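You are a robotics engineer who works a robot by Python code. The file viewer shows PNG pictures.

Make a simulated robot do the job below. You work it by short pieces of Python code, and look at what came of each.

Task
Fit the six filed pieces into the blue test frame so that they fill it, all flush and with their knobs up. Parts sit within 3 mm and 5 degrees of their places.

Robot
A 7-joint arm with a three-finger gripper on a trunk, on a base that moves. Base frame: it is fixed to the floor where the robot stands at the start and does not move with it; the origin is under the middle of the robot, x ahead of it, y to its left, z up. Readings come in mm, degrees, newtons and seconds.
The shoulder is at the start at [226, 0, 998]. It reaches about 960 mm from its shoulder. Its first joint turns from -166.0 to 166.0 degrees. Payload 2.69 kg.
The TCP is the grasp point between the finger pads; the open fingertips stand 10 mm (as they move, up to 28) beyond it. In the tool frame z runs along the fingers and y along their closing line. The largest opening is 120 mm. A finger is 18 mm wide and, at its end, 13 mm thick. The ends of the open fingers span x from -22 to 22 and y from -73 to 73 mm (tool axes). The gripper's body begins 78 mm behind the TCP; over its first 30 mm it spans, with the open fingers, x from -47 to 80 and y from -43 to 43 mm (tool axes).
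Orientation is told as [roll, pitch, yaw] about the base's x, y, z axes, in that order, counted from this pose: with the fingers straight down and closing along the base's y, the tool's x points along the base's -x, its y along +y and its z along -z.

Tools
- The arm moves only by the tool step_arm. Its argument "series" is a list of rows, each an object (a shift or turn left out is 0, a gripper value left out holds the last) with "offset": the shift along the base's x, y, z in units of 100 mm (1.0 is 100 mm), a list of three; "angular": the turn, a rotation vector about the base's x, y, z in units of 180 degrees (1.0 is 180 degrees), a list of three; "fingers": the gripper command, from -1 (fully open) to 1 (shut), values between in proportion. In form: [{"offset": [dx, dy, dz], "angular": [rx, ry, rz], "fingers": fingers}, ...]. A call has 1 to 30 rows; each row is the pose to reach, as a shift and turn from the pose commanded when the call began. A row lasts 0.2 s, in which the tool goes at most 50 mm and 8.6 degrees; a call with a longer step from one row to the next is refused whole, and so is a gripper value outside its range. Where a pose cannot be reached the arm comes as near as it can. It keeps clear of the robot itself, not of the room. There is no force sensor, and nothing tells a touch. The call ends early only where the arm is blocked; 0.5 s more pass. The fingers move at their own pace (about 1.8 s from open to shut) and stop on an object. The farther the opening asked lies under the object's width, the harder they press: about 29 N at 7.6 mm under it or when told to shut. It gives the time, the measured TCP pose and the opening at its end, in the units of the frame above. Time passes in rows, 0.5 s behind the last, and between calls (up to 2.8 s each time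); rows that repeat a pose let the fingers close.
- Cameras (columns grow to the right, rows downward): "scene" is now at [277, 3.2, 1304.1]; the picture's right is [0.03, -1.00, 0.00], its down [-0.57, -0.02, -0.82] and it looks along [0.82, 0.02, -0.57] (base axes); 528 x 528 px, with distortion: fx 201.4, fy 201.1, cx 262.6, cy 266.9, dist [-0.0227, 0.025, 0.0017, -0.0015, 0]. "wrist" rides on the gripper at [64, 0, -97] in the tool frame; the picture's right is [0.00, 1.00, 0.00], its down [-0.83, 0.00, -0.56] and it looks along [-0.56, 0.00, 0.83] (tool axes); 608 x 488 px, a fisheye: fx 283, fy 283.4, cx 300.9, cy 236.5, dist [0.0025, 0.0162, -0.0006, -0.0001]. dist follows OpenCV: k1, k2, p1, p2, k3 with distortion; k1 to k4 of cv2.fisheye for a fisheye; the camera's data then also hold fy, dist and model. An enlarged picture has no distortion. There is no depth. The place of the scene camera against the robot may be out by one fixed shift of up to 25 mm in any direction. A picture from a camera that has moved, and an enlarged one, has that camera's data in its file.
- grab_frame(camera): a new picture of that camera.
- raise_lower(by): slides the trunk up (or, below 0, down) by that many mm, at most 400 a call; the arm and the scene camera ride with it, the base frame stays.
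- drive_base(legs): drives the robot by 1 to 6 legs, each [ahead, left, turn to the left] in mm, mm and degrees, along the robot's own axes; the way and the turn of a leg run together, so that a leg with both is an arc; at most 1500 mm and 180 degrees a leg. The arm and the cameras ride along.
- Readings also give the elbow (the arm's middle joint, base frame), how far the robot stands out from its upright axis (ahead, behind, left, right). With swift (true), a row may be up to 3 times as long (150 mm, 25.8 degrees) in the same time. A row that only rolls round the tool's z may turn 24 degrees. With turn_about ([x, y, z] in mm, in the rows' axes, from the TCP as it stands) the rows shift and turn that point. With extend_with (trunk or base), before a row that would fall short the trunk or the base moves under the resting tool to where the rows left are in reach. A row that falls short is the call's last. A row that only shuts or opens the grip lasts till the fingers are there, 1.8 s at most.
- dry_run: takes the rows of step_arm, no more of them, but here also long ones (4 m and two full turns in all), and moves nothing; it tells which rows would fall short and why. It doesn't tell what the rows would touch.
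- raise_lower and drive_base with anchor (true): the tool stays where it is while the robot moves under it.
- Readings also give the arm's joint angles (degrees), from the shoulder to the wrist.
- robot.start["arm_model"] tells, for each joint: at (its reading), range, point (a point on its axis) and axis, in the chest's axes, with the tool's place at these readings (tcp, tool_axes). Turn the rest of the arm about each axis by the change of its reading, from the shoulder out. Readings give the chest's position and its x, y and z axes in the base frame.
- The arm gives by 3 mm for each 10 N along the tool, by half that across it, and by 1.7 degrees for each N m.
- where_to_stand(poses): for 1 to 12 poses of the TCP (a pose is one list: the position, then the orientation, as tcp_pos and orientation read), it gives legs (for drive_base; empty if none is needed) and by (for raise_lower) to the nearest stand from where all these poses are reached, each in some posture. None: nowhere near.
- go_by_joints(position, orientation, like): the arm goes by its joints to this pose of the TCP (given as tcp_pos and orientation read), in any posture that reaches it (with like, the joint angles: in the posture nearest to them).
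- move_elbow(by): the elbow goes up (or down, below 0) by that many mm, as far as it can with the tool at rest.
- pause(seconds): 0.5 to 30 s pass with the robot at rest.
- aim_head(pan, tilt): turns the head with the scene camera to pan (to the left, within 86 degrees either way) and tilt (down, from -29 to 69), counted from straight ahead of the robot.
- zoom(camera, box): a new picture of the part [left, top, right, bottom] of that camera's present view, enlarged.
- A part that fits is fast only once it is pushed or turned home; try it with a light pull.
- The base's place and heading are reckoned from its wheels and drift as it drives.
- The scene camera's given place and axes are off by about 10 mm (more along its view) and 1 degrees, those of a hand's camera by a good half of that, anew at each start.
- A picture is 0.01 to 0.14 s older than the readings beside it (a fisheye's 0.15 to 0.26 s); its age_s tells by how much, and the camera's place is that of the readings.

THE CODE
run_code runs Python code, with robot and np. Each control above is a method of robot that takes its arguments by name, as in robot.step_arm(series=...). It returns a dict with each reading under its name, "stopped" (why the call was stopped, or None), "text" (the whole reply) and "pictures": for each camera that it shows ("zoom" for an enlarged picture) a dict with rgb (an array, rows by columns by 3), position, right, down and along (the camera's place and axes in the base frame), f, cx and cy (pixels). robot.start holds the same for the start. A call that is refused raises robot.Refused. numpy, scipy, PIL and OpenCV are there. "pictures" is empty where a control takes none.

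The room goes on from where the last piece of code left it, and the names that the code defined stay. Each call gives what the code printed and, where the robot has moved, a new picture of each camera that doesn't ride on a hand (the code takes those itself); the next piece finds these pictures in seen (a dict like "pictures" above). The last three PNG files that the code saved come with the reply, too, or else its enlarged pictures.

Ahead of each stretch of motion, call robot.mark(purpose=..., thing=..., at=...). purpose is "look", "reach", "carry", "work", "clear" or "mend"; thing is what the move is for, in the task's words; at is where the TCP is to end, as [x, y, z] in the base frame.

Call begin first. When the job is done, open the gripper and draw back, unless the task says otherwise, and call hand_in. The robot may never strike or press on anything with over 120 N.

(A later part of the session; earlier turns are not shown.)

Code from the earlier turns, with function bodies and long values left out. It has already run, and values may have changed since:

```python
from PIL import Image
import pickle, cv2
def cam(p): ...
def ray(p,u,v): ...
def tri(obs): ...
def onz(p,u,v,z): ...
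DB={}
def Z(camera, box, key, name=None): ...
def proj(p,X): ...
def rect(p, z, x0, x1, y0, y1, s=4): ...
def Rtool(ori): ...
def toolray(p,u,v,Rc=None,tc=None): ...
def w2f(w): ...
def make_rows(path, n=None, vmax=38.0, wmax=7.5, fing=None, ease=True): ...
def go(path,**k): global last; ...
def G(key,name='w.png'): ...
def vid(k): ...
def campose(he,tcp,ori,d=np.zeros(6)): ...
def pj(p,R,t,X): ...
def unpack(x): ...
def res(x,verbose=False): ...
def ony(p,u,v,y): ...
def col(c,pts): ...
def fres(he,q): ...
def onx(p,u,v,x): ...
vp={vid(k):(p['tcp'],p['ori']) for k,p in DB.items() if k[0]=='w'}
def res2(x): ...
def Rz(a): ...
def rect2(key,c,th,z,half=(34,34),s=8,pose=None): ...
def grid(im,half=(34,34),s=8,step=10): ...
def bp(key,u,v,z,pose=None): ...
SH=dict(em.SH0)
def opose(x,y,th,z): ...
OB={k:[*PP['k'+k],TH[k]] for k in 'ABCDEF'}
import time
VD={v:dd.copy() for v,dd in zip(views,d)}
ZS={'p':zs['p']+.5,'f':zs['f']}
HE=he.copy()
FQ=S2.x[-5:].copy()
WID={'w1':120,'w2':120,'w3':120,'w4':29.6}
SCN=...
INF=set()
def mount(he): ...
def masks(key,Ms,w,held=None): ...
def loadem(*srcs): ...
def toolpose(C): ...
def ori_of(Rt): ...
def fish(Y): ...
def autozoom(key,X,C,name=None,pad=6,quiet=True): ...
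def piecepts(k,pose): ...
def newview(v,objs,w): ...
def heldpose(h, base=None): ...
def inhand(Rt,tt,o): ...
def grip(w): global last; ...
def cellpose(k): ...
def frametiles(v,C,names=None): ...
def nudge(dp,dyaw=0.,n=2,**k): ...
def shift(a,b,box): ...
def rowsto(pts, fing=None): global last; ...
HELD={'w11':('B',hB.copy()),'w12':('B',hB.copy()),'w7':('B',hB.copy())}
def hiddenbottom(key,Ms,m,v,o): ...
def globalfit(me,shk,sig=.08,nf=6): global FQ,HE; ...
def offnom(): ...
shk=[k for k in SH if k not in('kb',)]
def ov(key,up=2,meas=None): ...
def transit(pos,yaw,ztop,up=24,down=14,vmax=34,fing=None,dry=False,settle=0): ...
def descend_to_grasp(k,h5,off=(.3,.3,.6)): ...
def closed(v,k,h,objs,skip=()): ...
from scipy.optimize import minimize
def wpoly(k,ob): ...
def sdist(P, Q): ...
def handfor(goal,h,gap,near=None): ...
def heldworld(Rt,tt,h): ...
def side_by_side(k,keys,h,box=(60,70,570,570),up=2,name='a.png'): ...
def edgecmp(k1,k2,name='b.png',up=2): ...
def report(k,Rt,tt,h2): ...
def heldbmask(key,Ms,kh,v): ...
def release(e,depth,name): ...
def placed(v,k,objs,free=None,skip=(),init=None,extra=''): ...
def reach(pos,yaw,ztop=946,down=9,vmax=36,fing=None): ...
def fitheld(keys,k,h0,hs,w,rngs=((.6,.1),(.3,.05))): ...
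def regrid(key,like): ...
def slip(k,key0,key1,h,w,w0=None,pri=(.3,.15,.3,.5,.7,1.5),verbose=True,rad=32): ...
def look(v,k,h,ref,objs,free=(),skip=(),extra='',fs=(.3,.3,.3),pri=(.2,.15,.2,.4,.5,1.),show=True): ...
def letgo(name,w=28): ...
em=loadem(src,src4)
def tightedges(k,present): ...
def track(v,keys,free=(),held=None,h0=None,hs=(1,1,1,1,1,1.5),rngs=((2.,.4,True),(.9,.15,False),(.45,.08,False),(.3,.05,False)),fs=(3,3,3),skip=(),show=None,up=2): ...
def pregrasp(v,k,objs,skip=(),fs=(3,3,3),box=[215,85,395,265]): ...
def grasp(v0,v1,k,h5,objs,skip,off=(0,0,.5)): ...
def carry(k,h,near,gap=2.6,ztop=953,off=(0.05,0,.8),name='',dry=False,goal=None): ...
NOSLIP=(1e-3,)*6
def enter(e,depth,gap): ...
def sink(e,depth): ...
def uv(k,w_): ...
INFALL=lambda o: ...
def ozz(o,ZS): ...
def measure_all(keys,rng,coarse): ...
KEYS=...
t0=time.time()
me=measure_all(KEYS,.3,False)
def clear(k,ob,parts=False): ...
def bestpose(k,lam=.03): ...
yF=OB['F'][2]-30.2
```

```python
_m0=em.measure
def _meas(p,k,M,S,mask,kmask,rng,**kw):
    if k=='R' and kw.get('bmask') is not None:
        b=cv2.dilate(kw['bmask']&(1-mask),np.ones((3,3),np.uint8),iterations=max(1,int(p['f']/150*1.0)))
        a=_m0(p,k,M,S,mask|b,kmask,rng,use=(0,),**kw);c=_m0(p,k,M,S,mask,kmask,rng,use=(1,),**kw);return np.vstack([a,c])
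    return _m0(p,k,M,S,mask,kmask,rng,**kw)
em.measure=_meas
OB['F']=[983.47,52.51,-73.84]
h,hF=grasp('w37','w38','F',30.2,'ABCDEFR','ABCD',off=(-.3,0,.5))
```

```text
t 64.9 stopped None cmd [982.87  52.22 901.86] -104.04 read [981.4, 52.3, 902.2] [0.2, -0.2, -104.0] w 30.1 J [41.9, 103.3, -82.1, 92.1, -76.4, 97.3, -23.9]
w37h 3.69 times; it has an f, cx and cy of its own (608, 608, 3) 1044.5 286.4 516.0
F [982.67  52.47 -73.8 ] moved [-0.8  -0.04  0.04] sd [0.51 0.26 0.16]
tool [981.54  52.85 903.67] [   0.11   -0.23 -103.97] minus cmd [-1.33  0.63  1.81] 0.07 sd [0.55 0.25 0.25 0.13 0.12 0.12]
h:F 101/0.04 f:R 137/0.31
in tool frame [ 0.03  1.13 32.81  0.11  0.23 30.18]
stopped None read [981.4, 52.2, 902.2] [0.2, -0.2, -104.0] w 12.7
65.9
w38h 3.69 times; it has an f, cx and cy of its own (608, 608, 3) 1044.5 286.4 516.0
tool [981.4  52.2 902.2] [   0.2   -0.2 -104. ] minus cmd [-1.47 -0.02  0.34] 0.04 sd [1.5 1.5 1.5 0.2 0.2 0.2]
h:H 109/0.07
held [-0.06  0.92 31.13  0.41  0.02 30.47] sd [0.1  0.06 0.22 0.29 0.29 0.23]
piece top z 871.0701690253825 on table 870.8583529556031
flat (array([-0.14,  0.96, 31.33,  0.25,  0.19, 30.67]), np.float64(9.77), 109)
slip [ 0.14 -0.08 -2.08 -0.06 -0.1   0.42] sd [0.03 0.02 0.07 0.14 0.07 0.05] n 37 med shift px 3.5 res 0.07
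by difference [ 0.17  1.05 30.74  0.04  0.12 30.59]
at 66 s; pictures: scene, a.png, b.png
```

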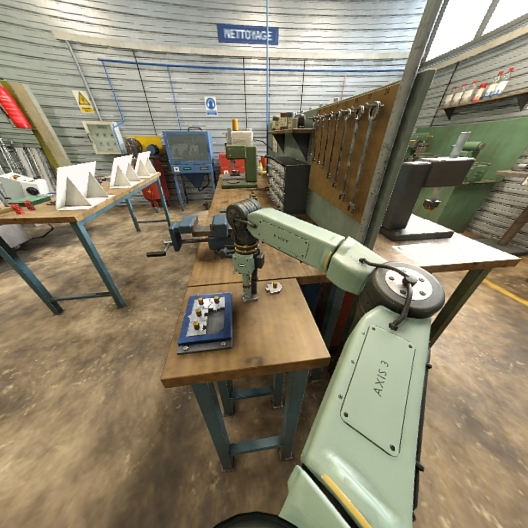

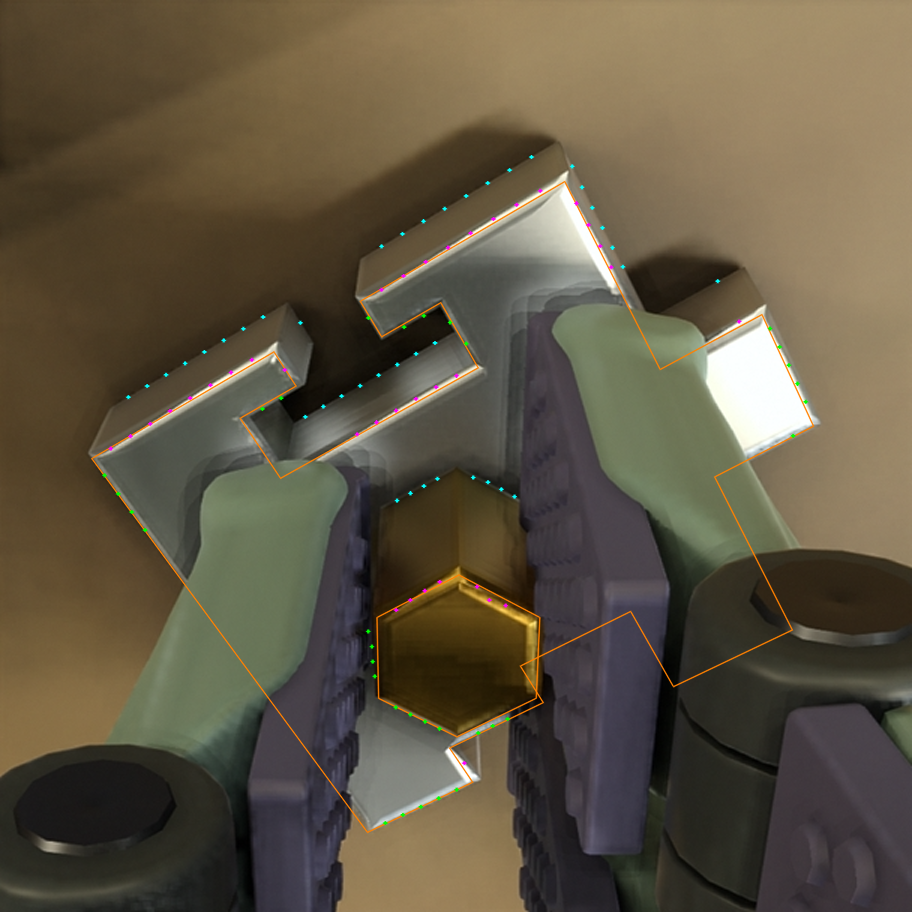

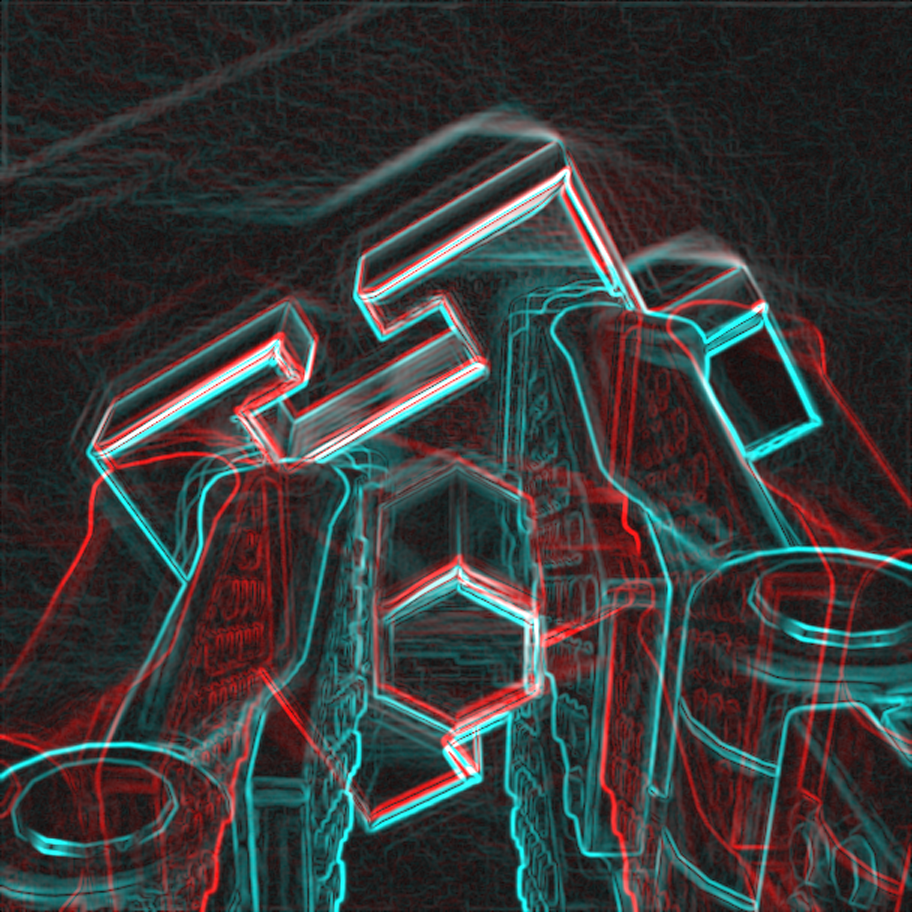

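```python
OB['F']=[983.47,52.51,-73.84]
VD['w37']=np.zeros(6);VD['w37'][2]=1.5
Rt,tt,_=track('w37',['w37h','w37f'],skip='E',show=[('w37f','a.png')],up=2)
print(inhand(Rt,tt,'F'),DB['w37f']['f'])
print(fitheld(['w37h'],'F',np.array([0,1.1,33,.1,.2,30.2]),np.array([1,1,1.5,.2,.2,1.5]),30.1))
C=campose(HE,*vp['w38']);X=np.array([(u,w_,0) for u in (10,66) for w_ in (-88,0,88)])@opose(*OB['R'],ZS['f'])[0].T+opose(*OB['R'],ZS['f'])[1]
G('w38','b.png');
```

```text
tool [982.39  52.9  903.77] [  -0.01   -0.2  -103.96] minus cmd [-0.48  0.68  1.91] 0.08 sd [0.06 0.13 0.2  0.13 0.09 0.07]
h:F 101/0.06 f:R 141/0.21
[-0.    1.15 32.91 -0.01  0.2  30.12] 286.9
(array([ 0.01,  1.12, 32.84,  0.17,  0.29, 30.18]), np.float64(7.8), 115)
at 66 s; pictures: a.png, b.png
```

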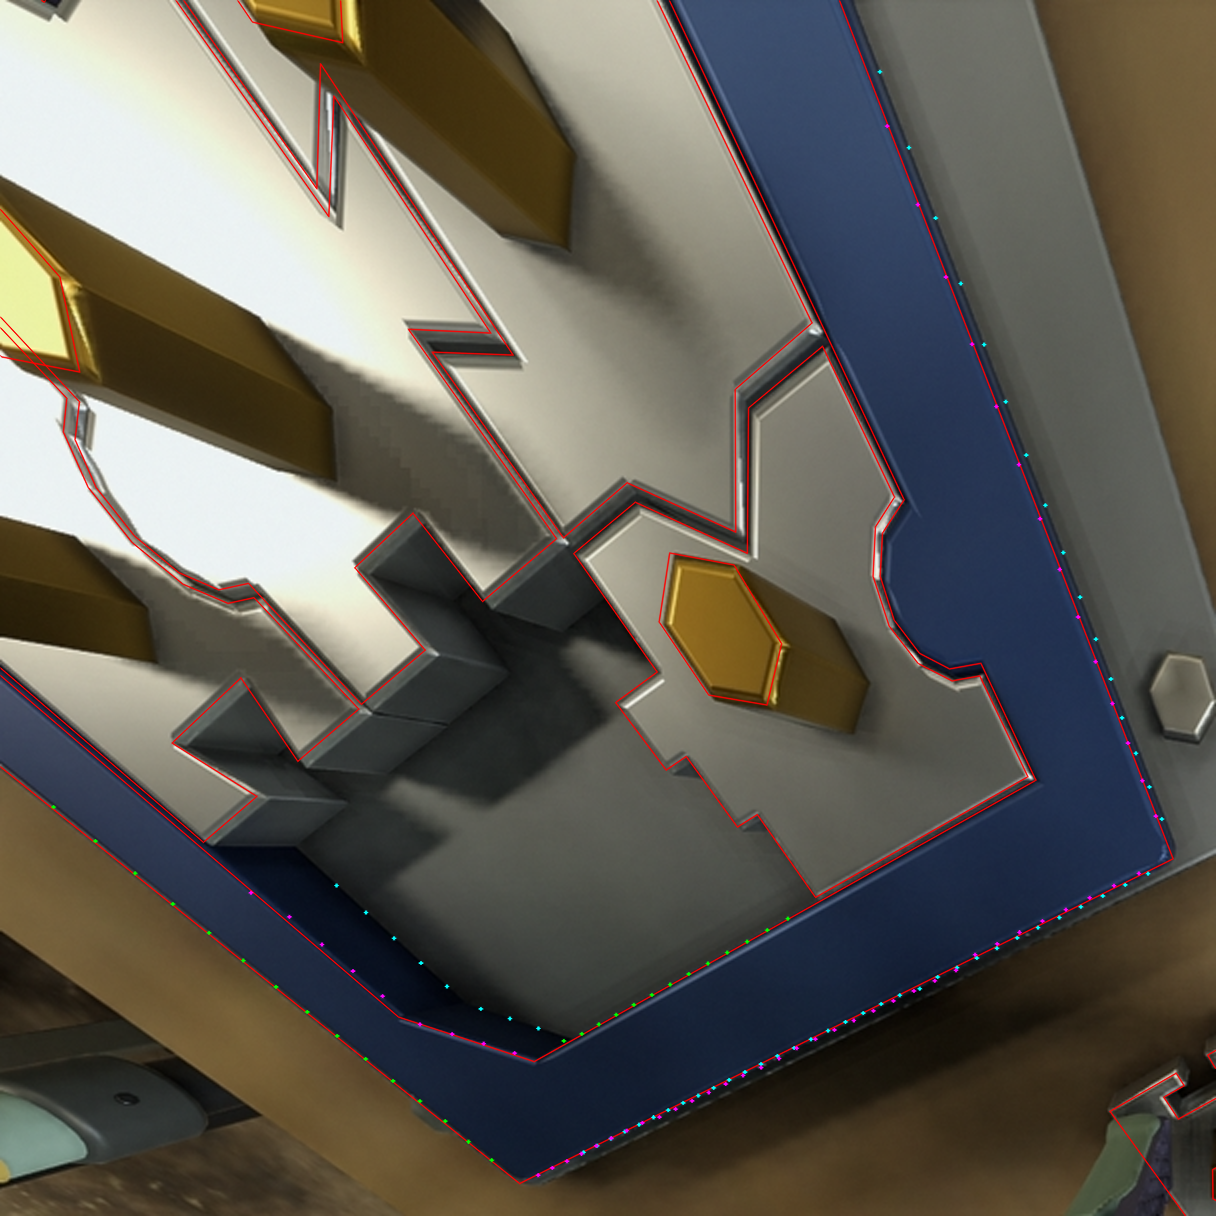

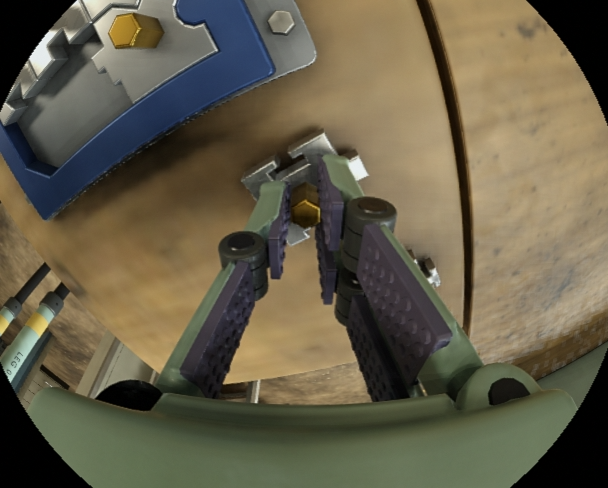

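```python
hF=np.array([.08,1.0,30.92,.1,.1,30.55])
OB['F1']=list(OB['F'])
for v in SCN: SCN[v]=[('F1' if o=='F' else o) for o in SCN[v]]
Q=carry('F',hF,-21,name='filed piece with the T slot and square tab, to the middle right of the test frame',off=(0.1,0,.5));print(Q)
Rt,tt,h2,err,gap=look('w39','F',hF,'w38h','ABCDER',skip='E',free=['B','C','D'],extra='CD',pri=NOSLIP,fs=(.08,.08,.15));offnom();edgecmp('w38h','w39h',up=1.5)
print('F now',uv('F',heldworld(Rt,tt,h2)[0]))
```

```text
goal [894.14 139.74   8.58] minus nominal [ 0.23 -0.15 -0.12] {'R': 0.26, 'D': 0.63, 'C': 0.34, 'B': 0.29, 'A': 0.79} hand [893.74 138.78 923.93] -22.051047951141285
17 every row is in reach
t 69.6 stopped None cmd [893.74 138.78 923.93] -22.05 read [893.7, 139.8, 924.5] [0.0, 0.0, -21.8] w 12.7 J [37.4, 102.3, -74.9, 105.9, -73.8, 100.7, -86.5]
[[ 982.87   52.22  910.86 -104.04]
 [ 982.87   52.22  927.86  -99.94]
 [ 977.17   57.76  944.2   -91.74]
 [ 969.32   65.38  953.    -83.54]
 [ 959.88   74.55  953.    -75.34]
 [ 949.36   84.77  953.    -67.14]
 [ 938.31   95.5   953.    -58.95]
 [ 927.25  106.24  953.    -50.75]
 [ 916.73  116.45  953.    -42.55]
 [ 907.29  125.63  953.    -34.35]
 [ 899.44  133.24  950.29  -26.15]
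 [ 893.74  138.78  943.93  -22.05]
 [ 893.74  138.78  933.93  -22.05]
 [ 893.74  138.78  927.43  -22.05]
 [ 893.74  138.78  924.73  -22.05]
 [ 893.74  138.78  923.93  -22.05]
 [ 893.74  138.78  923.93  -22.05]]
w39h 3.69 times; it has an f, cx and cy of its own (608, 608, 3) 1044.5 286.4 516.0
slip [ 0.  0.  0. -0. -0.  0.] sd [0. 0. 0. 0. 0. 0.] n 20 med shift px 1.25 res 1.25
B [939.59 146.54   8.84] moved [-0.  0. -0.] sd [0.08 0.08 0.15]
C [887.28 185.58   8.91] moved [ 0.   -0.04  0.09] sd [0.05 0.05 0.13]
D [842.   178.34   8.79] moved [ 0.02  0.01 -0.21] sd [0.05 0.05 0.1 ]
tool [893.79 139.46 923.92] [ -0.08  -0.04 -22.23] minus cmd [ 0.05  0.67 -0.01] -0.18 sd [0.07 0.08 0.06 0.07 0.05 0.03]
h:C 14/0.09 h:D 7/0.17 h:R 6/0.01 h:H 109/0.12 r0:A 11/0.23 r0:C 77/0.07 r0:D 118/0.14 r0:R 36/0.03 r1:C 8/-1.00 r1:D 87/0.19 r1:R 62/0.03 r2:A 37/0.11 r2:C 78/0.06 r2:D 7/0.16 r2:R 21/0.02 r3:B 7/0.01 r3:C 10/0.01 r3:R 7/0.01 C:A 27/0.13 C:C 85/0.05 C:D 40/0.13 D:C 29/0.08 D:D 118/0.10 D:R 5/0.03
held [ 0.08  1.   30.92  0.1   0.1  30.55] sd [0.02 0.02 0.02 0.02 0.02 0.02]
piece [894.07 140.34   8.32] gap 2.09 tilt [0.12 0.14] best minus piece [ 0.08 -0.59  0.26] nominal minus piece [-0.16 -0.44  0.38] clearance {'R': 0.76, 'D': 0.34, 'C': 0.01, 'B': -0.24, 'A': 0.34} at best {'R': 0.26, 'D': 0.57, 'C': 0.32, 'B': 0.3, 'A': 0.78}
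A off nominal (u,v,deg) [-0.12  0.    0.44]
B off nominal (u,v,deg) [0.34 0.16 0.14]
C off nominal (u,v,deg) [-0.16  0.36  0.21]
D off nominal (u,v,deg) [0.14 0.5  0.09]
F now [-0.41  0.23 -0.38]
at 70 s; pictures: scene, a.png, b.png
```

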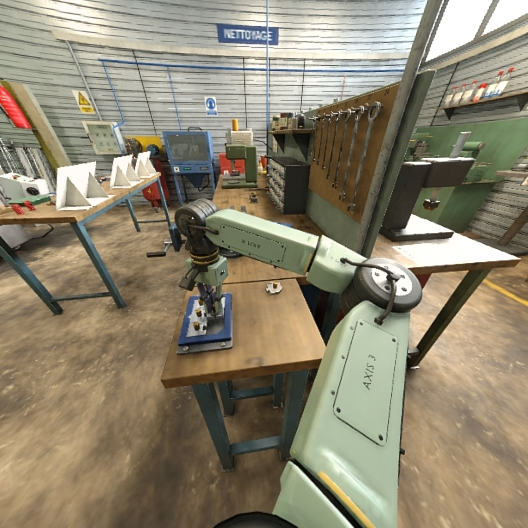

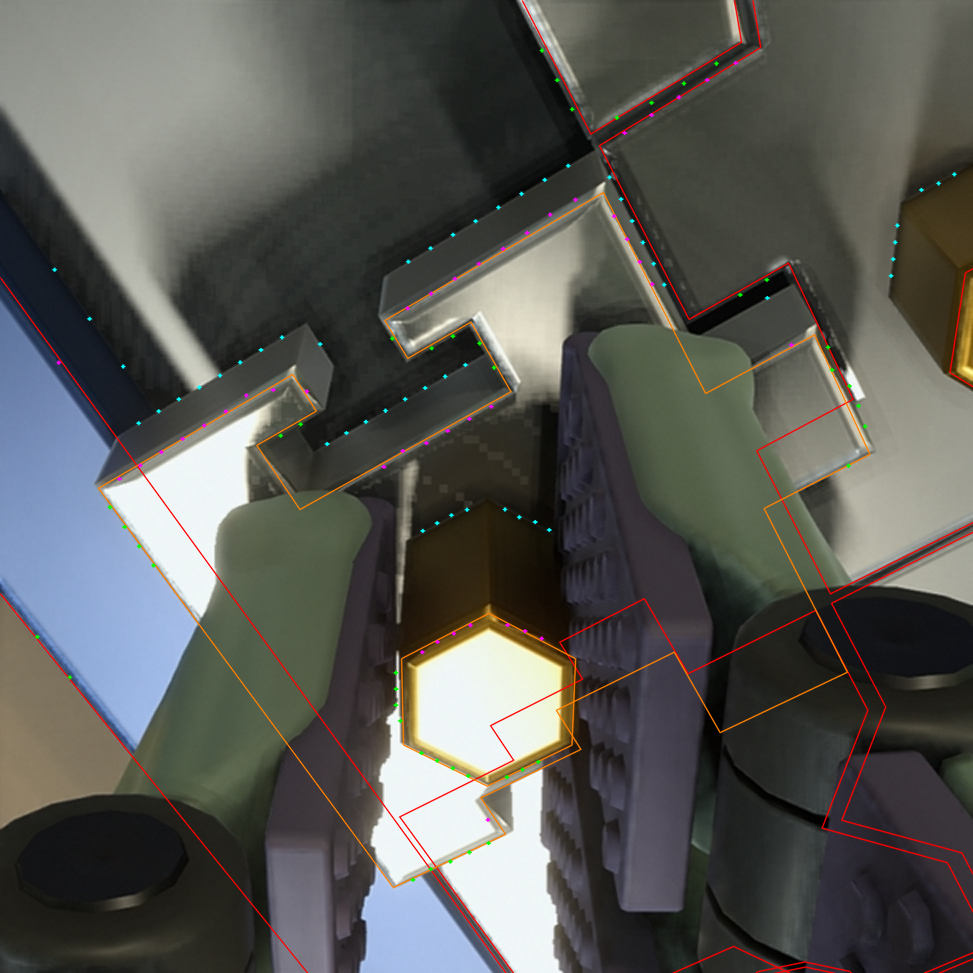

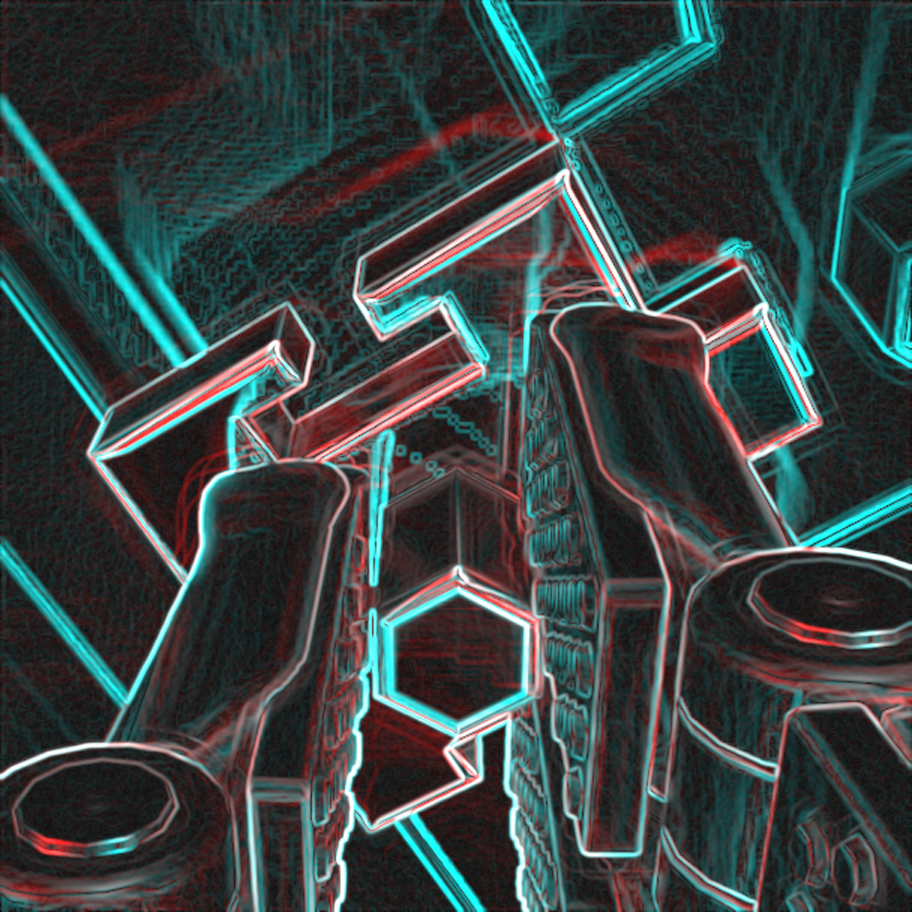

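```python
e=(0.,-.55,-1.0,.2);rowsto([tuple(np.array(e)*[1,1,.5,1]),e,e,e])
Rt,tt,h2,err,gap=look('w40','F',hF,'w39h','ABCDER',skip='E',extra='CD');print('F now',uv('F',heldworld(Rt,tt,h2)[0]))
```

```text
t 70.5 stopped None cmd [893.74 138.23 922.93] -21.85 read [893.2, 137.1, 923.3] [0.0, 0.0, -21.8] w 12.7 J [37.7, 102.2, -75.0, 106.3, -73.9, 100.6, -86.5]
w40h 3.69 times; it has an f, cx and cy of its own (608, 608, 3) 1044.5 286.4 516.0
slip [ 0.01 -0.   -0.03  0.02 -0.03 -0.  ] sd [0.02 0.01 0.05 0.09 0.06 0.04] n 45 med shift px 0.0 res 0.01
tool [893.22 137.79 923.44] [ -0.07  -0.05 -21.75] minus cmd [-0.52 -0.45  0.51] 0.1 sd [0.05 0.05 0.06 0.05 0.05 0.03]
h:B 5/0.01 h:C 21/0.07 h:D 7/0.20 h:R 8/0.03 h:H 109/0.12 r0:A 10/0.24 r0:C 87/0.08 r0:D 122/0.15 r0:R 35/0.03 r1:C 19/0.14 r1:D 93/0.20 r1:R 62/0.03 r2:A 40/0.10 r2:C 82/0.05 r2:D 8/0.15 r2:R 21/0.01 r3:B 7/0.06 r3:C 12/0.02 r3:R 7/0.04 C:A 27/0.13 C:C 94/0.06 C:D 39/0.12 D:C 28/0.09 D:D 121/0.15
held [ 0.09  1.   30.89  0.13  0.07 30.55] sd [0.02 0.02 0.02 0.02 0.02 0.02]
piece [893.5  138.67   8.8 ] gap 1.64 tilt [0.09 0.17] best minus piece [ 0.66  1.08 -0.22] nominal minus piece [ 0.41  1.23 -0.09] clearance {'R': -0.7, 'D': 1.58, 'C': -0.58, 'B': -0.22, 'A': 2.03} at best {'R': 0.26, 'D': 0.57, 'C': 0.32, 'B': 0.3, 'A': 0.78}
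F now [ 1.15 -0.6   0.09]
at 71 s; pictures: scene, a.png
```

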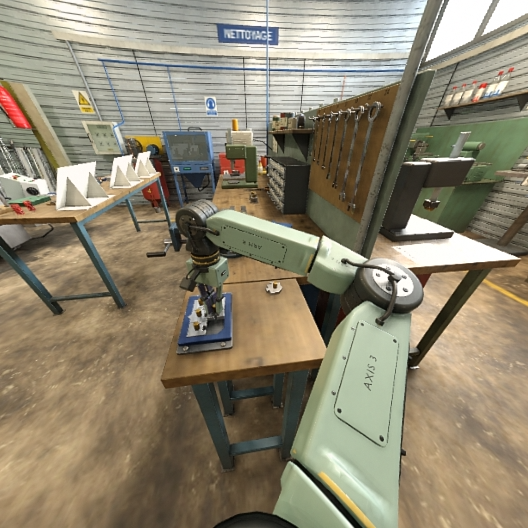

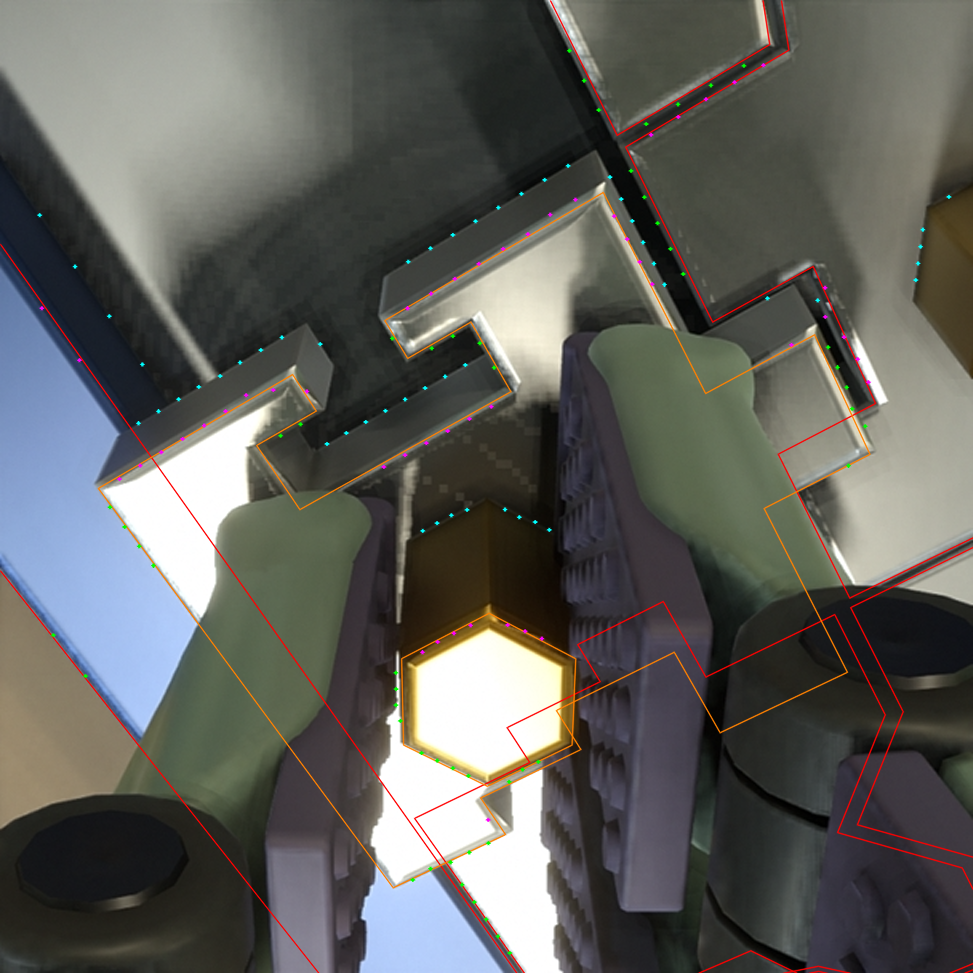

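```python
e=np.array([.3,.7,0,-.15]);rowsto([tuple(e+[0,0,z,0]) for z in (-.5,-1.2,-1.9,-2.6,-3.1,-3.1,-3.1)])
Rt,tt,h2,err,gap=look('w41','F',hF,'w39h','ABCDER',skip='E',extra='CD');print('F now',uv('F',heldworld(Rt,tt,h2)[0]))
```

```text
t 72.0 stopped None cmd [894.04 138.93 919.83] -22.0 read [894.5, 138.8, 920.6] [0.0, 0.0, -21.8] w 12.7 J [37.6, 102.0, -75.3, 106.3, -74.2, 100.4, -86.4]
w41h 3.69 times; it has an f, cx and cy of its own (608, 608, 3) 1044.5 286.4 516.0
slip [ 0.   -0.01 -0.02  0.03 -0.02 -0.01] sd [0.02 0.01 0.05 0.09 0.06 0.04] n 45 med shift px 0.0 res 0.01
tool [893.61 139.05 920.72] [ -0.06  -0.05 -21.75] minus cmd [-0.43  0.11  0.89] 0.25 sd [0.05 0.05 0.06 0.05 0.05 0.03]
h:C 11/0.04 h:D 8/0.11 h:R 6/0.01 h:H 101/0.12 r0:A 11/0.21 r0:C 77/0.07 r0:D 122/0.15 r0:R 37/0.02 r1:C 8/-1.00 r1:D 89/0.15 r1:R 62/0.04 r2:A 35/0.12 r2:C 78/0.05 r2:D 10/0.17 r2:R 21/0.02 r3:B 8/0.02 r3:C 9/0.01 r3:R 7/0.01 C:A 24/0.14 C:C 82/0.05 C:D 41/0.11 D:C 28/0.08 D:D 122/0.10
held [ 0.08  0.99 30.9   0.13  0.08 30.55] sd [0.02 0.02 0.02 0.02 0.02 0.02]
piece [893.9  139.92   8.79] gap -1.09 tilt [0.09 0.18] best minus piece [ 0.25 -0.18 -0.21] nominal minus piece [ 0.01 -0.03 -0.09] clearance {'R': 0.49, 'D': 0.4, 'C': 0.01, 'B': 0.03, 'A': 0.81} at best {'R': 0.26, 'D': 0.57, 'C': 0.32, 'B': 0.3, 'A': 0.78}
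F now [-0.03 -0.01  0.09]
at 72 s; pictures: scene, a.png
```

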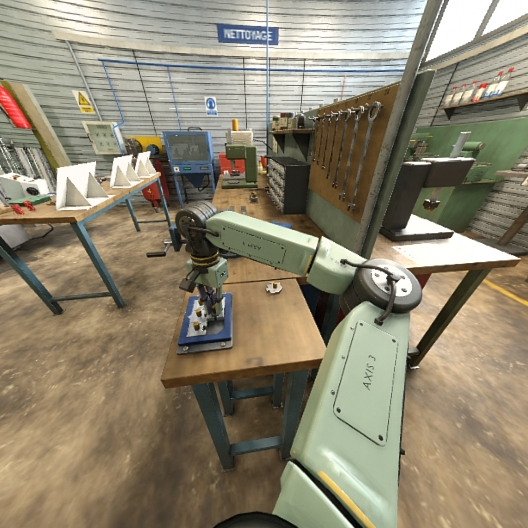

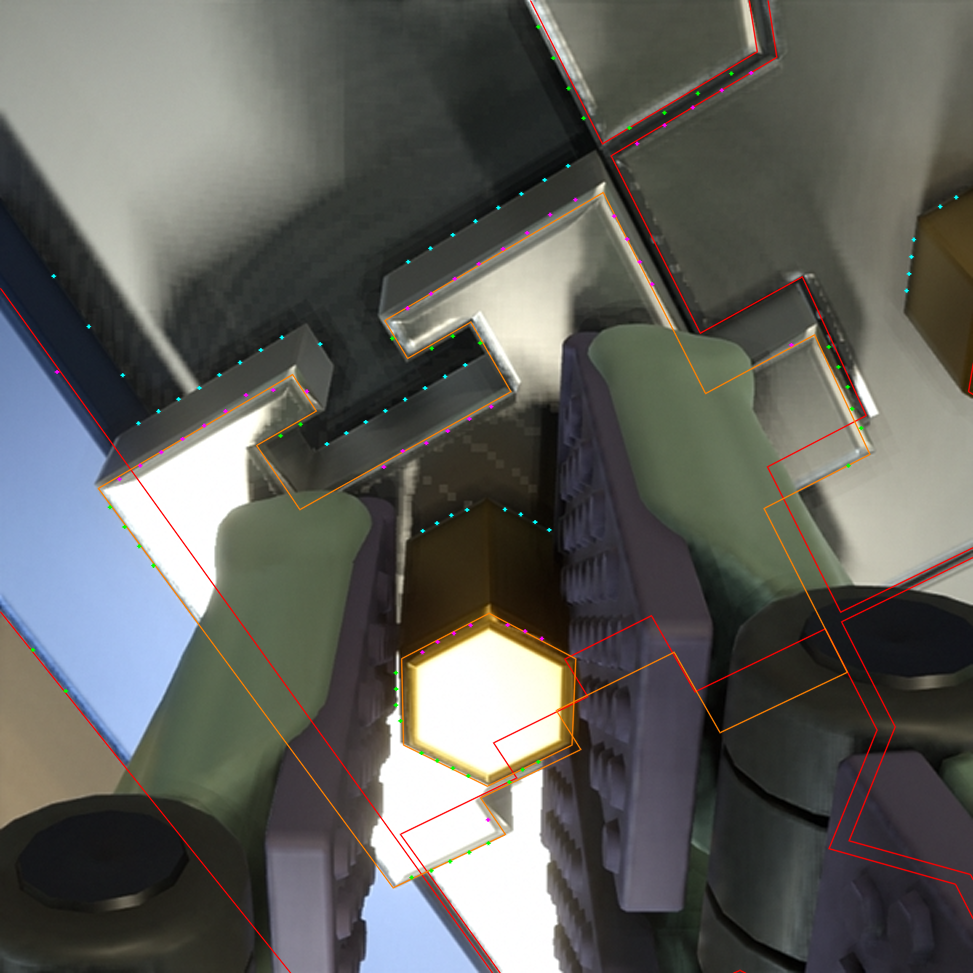

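```python
rowsto([(0,0,z,0) for z in (-1.2,-3.5,-6.5,-9.2,-10.5,-10.5,-10.5)])
Rt,tt,h2,err,gap=look('w42','F',hF,'w39h','ABCDER',skip='E',extra='CD',free=['C','D'],fs=(.3,.3,.4));offnom();print('F now',uv('F',heldworld(Rt,tt,h2)[0]))
```

```text
t 73.5 stopped None cmd [894.04 138.93 909.33] -22.0 read [893.4, 139.4, 910.6] [0.0, 0.0, -21.8] w 12.7 J [37.7, 101.3, -76.2, 106.9, -75.1, 99.6, -86.3]
w42h 3.69 times; it has an f, cx and cy of its own (608, 608, 3) 1044.5 286.4 516.0
slip [ 0.01 -0.01 -0.07  0.09 -0.07 -0.01] sd [0.02 0.01 0.07 0.1  0.1  0.04] n 41 med shift px 0.0 res 0.04
C [887.15 185.54   8.89] moved [-0.13 -0.03 -0.02] sd [0.08 0.07 0.21]
D [842.01 178.39   8.66] moved [ 0.01  0.04 -0.13] sd [0.06 0.07 0.14]
tool [893.88 138.92 910.41] [ -0.1   -0.06 -21.76] minus cmd [-0.16 -0.02  1.08] 0.25 sd [0.07 0.09 0.07 0.08 0.06 0.03]
h:C 15/0.03 h:D 8/0.20 h:H 102/0.08 r0:A 15/0.20 r0:C 79/0.04 r0:D 117/0.14 r0:R 35/0.03 r1:R 59/0.03 r2:A 35/0.12 r2:C 75/0.04 r2:D 7/0.14 r2:R 20/0.04 r3:B 11/0.15 r3:C 12/0.00 r3:R 7/0.01 C:A 27/0.12 C:C 88/0.05 C:D 37/0.12 D:C 27/0.09 D:D 115/0.09
held [ 0.1   0.99 30.85  0.19  0.03 30.54] sd [0.02 0.02 0.02 0.02 0.02 0.02]
piece [894.15 139.75   8.79] gap -11.35 tilt [0.08 0.27] best minus piece [-0.07 -0.02 -0.19] nominal minus piece [-0.24  0.14 -0.09] clearance {'R': 0.29, 'D': 0.62, 'C': 0.38, 'B': 0.23, 'A': 0.76} at best {'R': 0.26, 'D': 0.56, 'C': 0.39, 'B': 0.3, 'A': 0.83}
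A off nominal (u,v,deg) [-0.12  0.    0.44]
B off nominal (u,v,deg) [0.34 0.16 0.14]
C off nominal (u,v,deg) [-0.15  0.22  0.19]
D off nominal (u,v,deg) [ 0.1   0.51 -0.05]
F now [0.18 0.21 0.09]
at 74 s; pictures: scene, a.png
```

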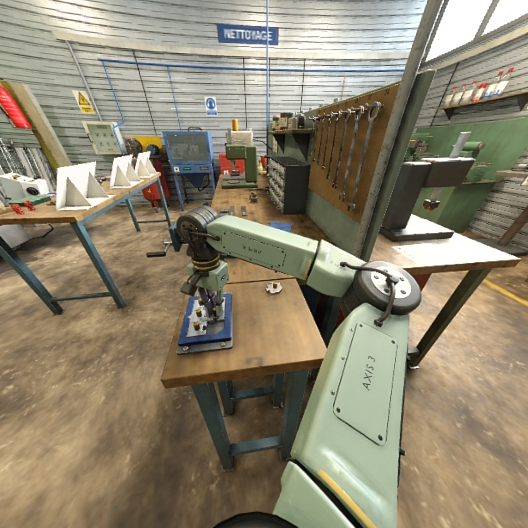

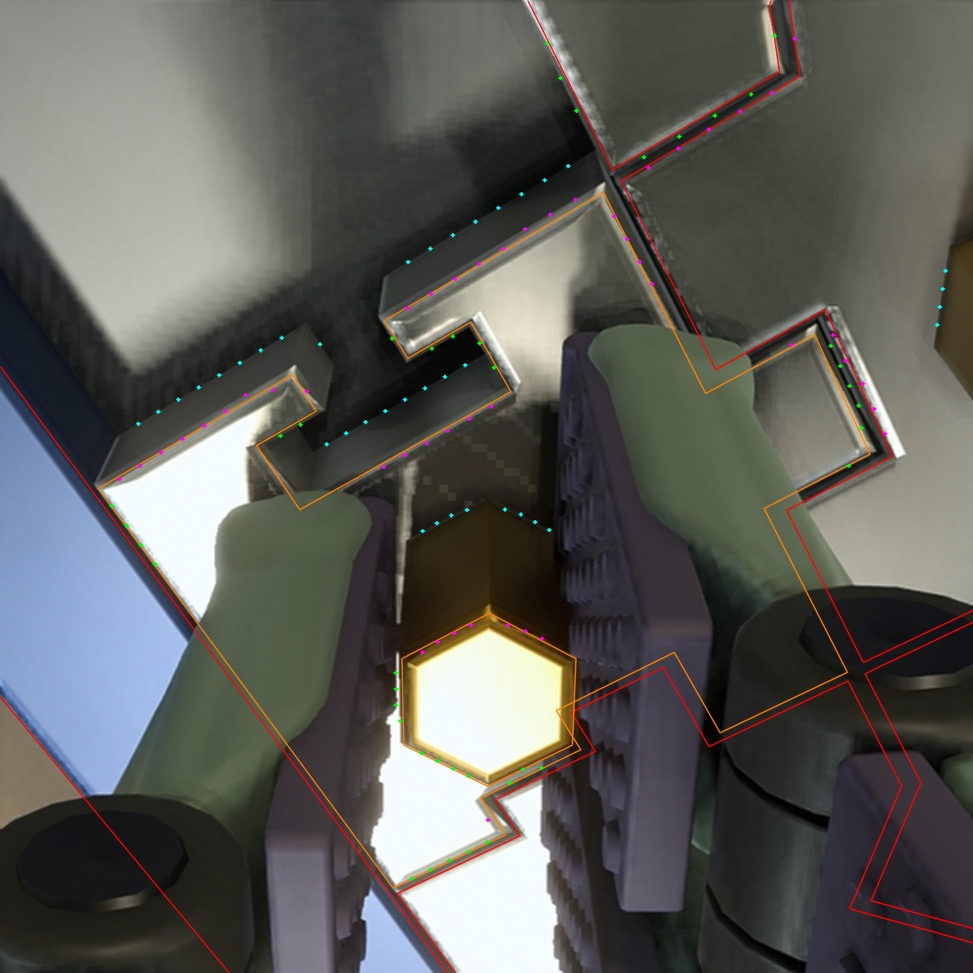

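```python
letgo('filed piece with the T slot and square tab',w=25)
Rt,tt=placed('w43','F','ABCDEFR',skip='E',free=['B','C','D','F'],extra='CD',init=[894.15,139.75,8.79])
g=bestpose('E');print(uv('E',g),clear('E',g,True))
```

```text
t 75.0 stopped None cmd [894.04 138.93 936.33] -22.0 read [893.1, 139.7, 938.2] [0.0, 0.0, -21.8] w 24.8 J [37.2, 103.3, -73.8, 105.1, -72.7, 101.6, -86.6]
w43h 3.89 times; it has an f, cx and cy of its own (608, 608, 3) 1099.9 285.2 613.8
B [939.6  146.71   8.66] moved [ 0.    0.17 -0.17] sd [0.55 0.16 0.46]
C [887.14 185.55   8.81] moved [-0.02  0.   -0.08] sd [0.07 0.06 0.19]
D [841.98 178.41   8.59] moved [-0.02  0.02 -0.06] sd [0.06 0.06 0.14]
F [894.29 139.93   8.9 ] moved [0.14 0.18 0.11] sd [0.06 0.07 0.16]
tool [892.76 140.2  937.07] [ -0.08  -0.07 -21.72] minus cmd [-1.28  1.26  0.74] 0.28 sd [0.09 0.13 0.07 0.08 0.06 0.03]
h:B 12/0.00 h:C 32/0.05 h:D 15/0.16 h:F 110/0.04 r0:A 5/0.28 r0:C 86/0.06 r0:D 122/0.18 r0:F 57/0.06 r0:R 35/0.03 r1:C 20/0.08 r1:D 93/0.18 r1:F 100/0.06 r1:R 59/0.04 r2:A 28/0.19 r2:C 86/0.05 r2:D 8/0.20 r2:F 6/0.17 r2:R 19/0.06 r3:B 27/0.03 r3:C 12/0.02 r3:F 82/0.05 r3:R 11/0.02 C:A 22/0.10 C:C 96/0.05 C:D 44/0.10 C:F 21/0.05 D:C 28/0.04 D:D 122/0.12 D:R 12/0.03
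A off nominal (u,v,deg) [-0.12  0.    0.44]
B off nominal (u,v,deg) [ 0.18  0.19 -0.04]
C off nominal (u,v,deg) [-0.15  0.21  0.11]
D off nominal (u,v,deg) [ 0.07  0.5  -0.11]
F off nominal (u,v,deg) [0.02 0.38 0.2 ]
[ 0.05  0.36 -0.05] {'R': 0.43, 'D': 0.42, 'C': 0.77, 'F': 0.42, 'B': 27.87, 'A': 39.61}
at 75 s; pictures: scene, a.png
```

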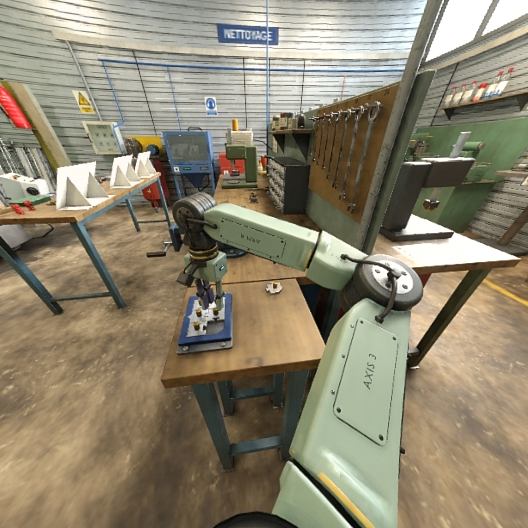

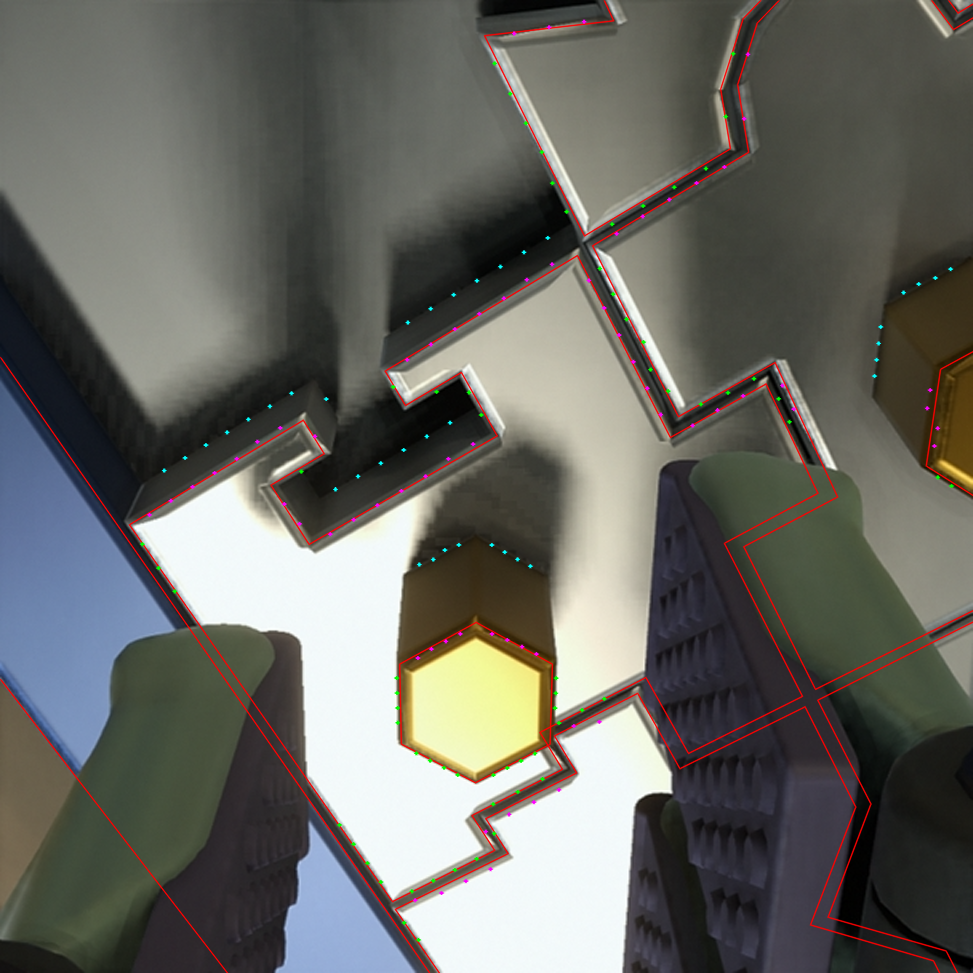

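```python
yE=OB['E'][2]-30.3
robot.mark(purpose='reach',thing='filed piece with the chamfer, T tab and dovetail tab',at=[float(OB['E'][0]),float(OB['E'][1]),902.5])
reach([OB['E'][0],OB['E'][1],926],yE,ztop=945,fing=w2f(30))
E0=list(OB['E'])
Rt,tt,h=pregrasp('w44','E','ABCDEFR',skip='ABCDF')
```

```text
10 every row is in reach
t 77.4 stopped None cmd [1024.14  -31.17  926.  ] -12.53 read [1024.4, -30.1, 927.4] [0.1, 0.2, -12.4] w 30.6 J [44.5, 102.2, -79.3, 80.2, -79.4, 102.4, -129.5]
w44h 2.94 times; it has an f, cx and cy of its own (608, 608, 3) 832.6 289.0 516.5
E [1024.9   -31.1    17.95] moved [0.76 0.07 0.18] sd [1.35 1.35 0.27]
tool [1024.21  -30.12  927.64] [ -0.05   0.17 -12.4 ] minus cmd [0.07 1.05 1.64] 0.13 sd [1.34 1.34 0.27 0.15 0.15 0.2 ]
h:E 103/0.04
in tool frame [-1.05 -0.76 56.78 -0.05 -0.17 30.35]
at 77 s; pictures: scene, b.png
```

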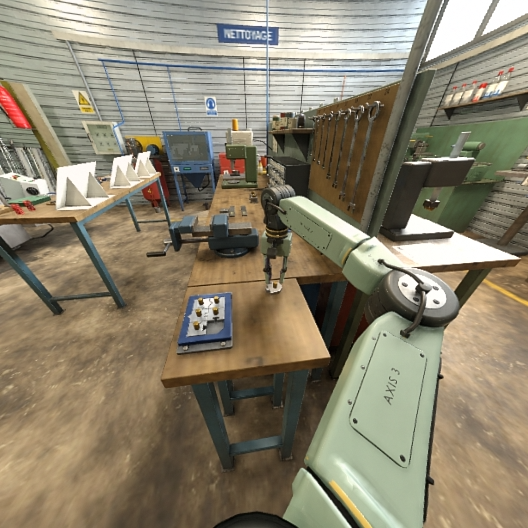

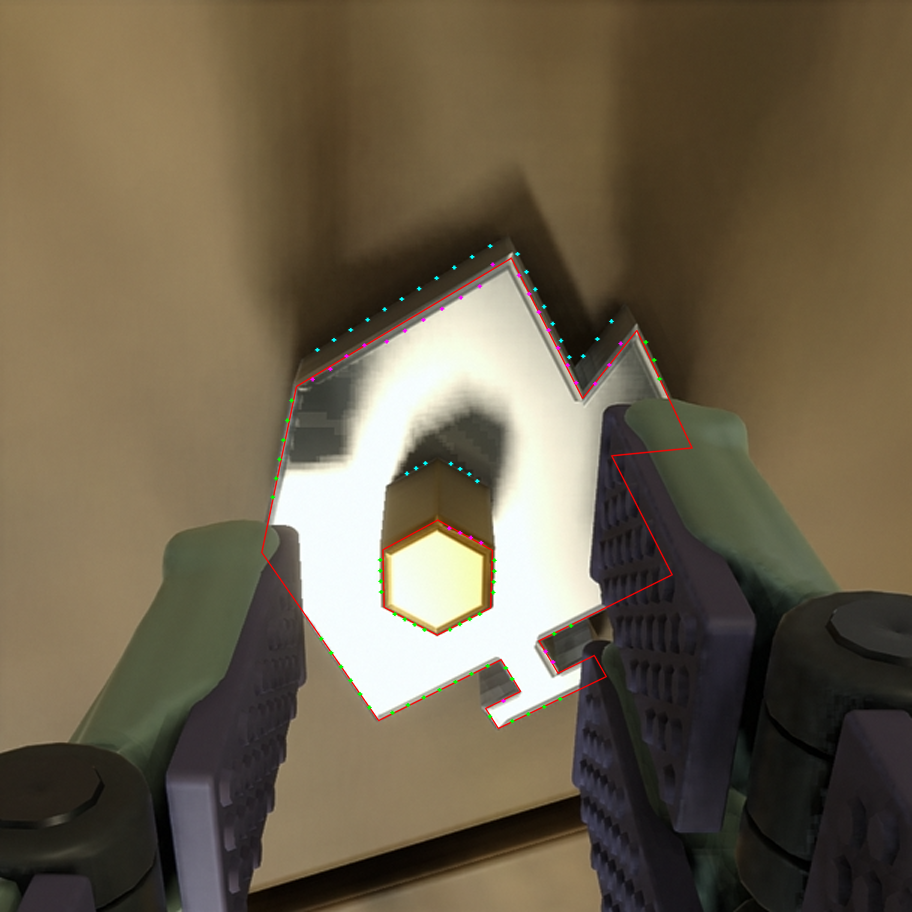

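```python
OB['E']=[1024.45,-31.15,17.85]
h,hE=grasp('w45','w46','E',30.3,'ABCDEFR','ABCDF',off=(-.2,.2,.6))
print(fitheld(['w45h'],'E',h,np.array([1,1,1.5,.2,.2,1.5]),30.5))
```

```text
t 78.6 stopped None cmd [1024.97  -32.24  901.76] -12.45 read [1023.8, -30.7, 902.9] [0.1, 0.1, -12.4] w 30.6 J [45.1, 100.3, -80.7, 81.7, -80.8, 100.6, -129.2]
w45h 3.69 times; it has an f, cx and cy of its own (608, 608, 3) 1044.5 286.4 516.0
E [1024.13  -30.66   17.96] moved [-0.32  0.49  0.11] sd [0.83 0.83 0.18]
tool [1024.52  -31.79  903.  ] [ -0.03   0.1  -12.47] minus cmd [-0.45  0.44  1.24] -0.02 sd [0.84 0.83 0.23 0.14 0.13 0.17]
h:E 84/0.03
in tool frame [ 0.57  1.04 32.14 -0.03 -0.1  30.44]
stopped None read [1023.9, -30.7, 902.7] [0.1, 0.1, -12.5] w 13.3
79.6
w46h 3.69 times; it has an f, cx and cy of its own (608, 608, 3) 1044.5 286.4 516.0
tool [1023.9  -30.7  902.7] [  0.1   0.1 -12.5] minus cmd [-1.07  1.54  0.94] -0.05 sd [1.5 1.5 1.5 0.2 0.2 0.2]
h:H 87/0.05
held [ 0.73  0.92 31.35 -0.5  -0.2  30.39] sd [0.12 0.08 0.29 0.35 0.3  0.36]
piece top z 871.3517559693184 on table 870.8583529556031
flat (array([ 0.53,  1.03, 31.79,  0.03, -0.08, 30.5 ]), np.float64(6.95), 87)
slip [ 0.13 -0.04 -0.69 -0.11  0.05  0.18] sd [0.03 0.04 0.08 0.16 0.09 0.1 ] n 22 med shift px 1.375 res 0.06
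by difference [ 0.69  1.   31.45 -0.14 -0.05 30.61]
(array([ 0.58,  1.05, 32.12, -0.1 , -0.11, 30.47]), np.float64(2.35), 99)
at 80 s; pictures: scene, a.png, b.png
```

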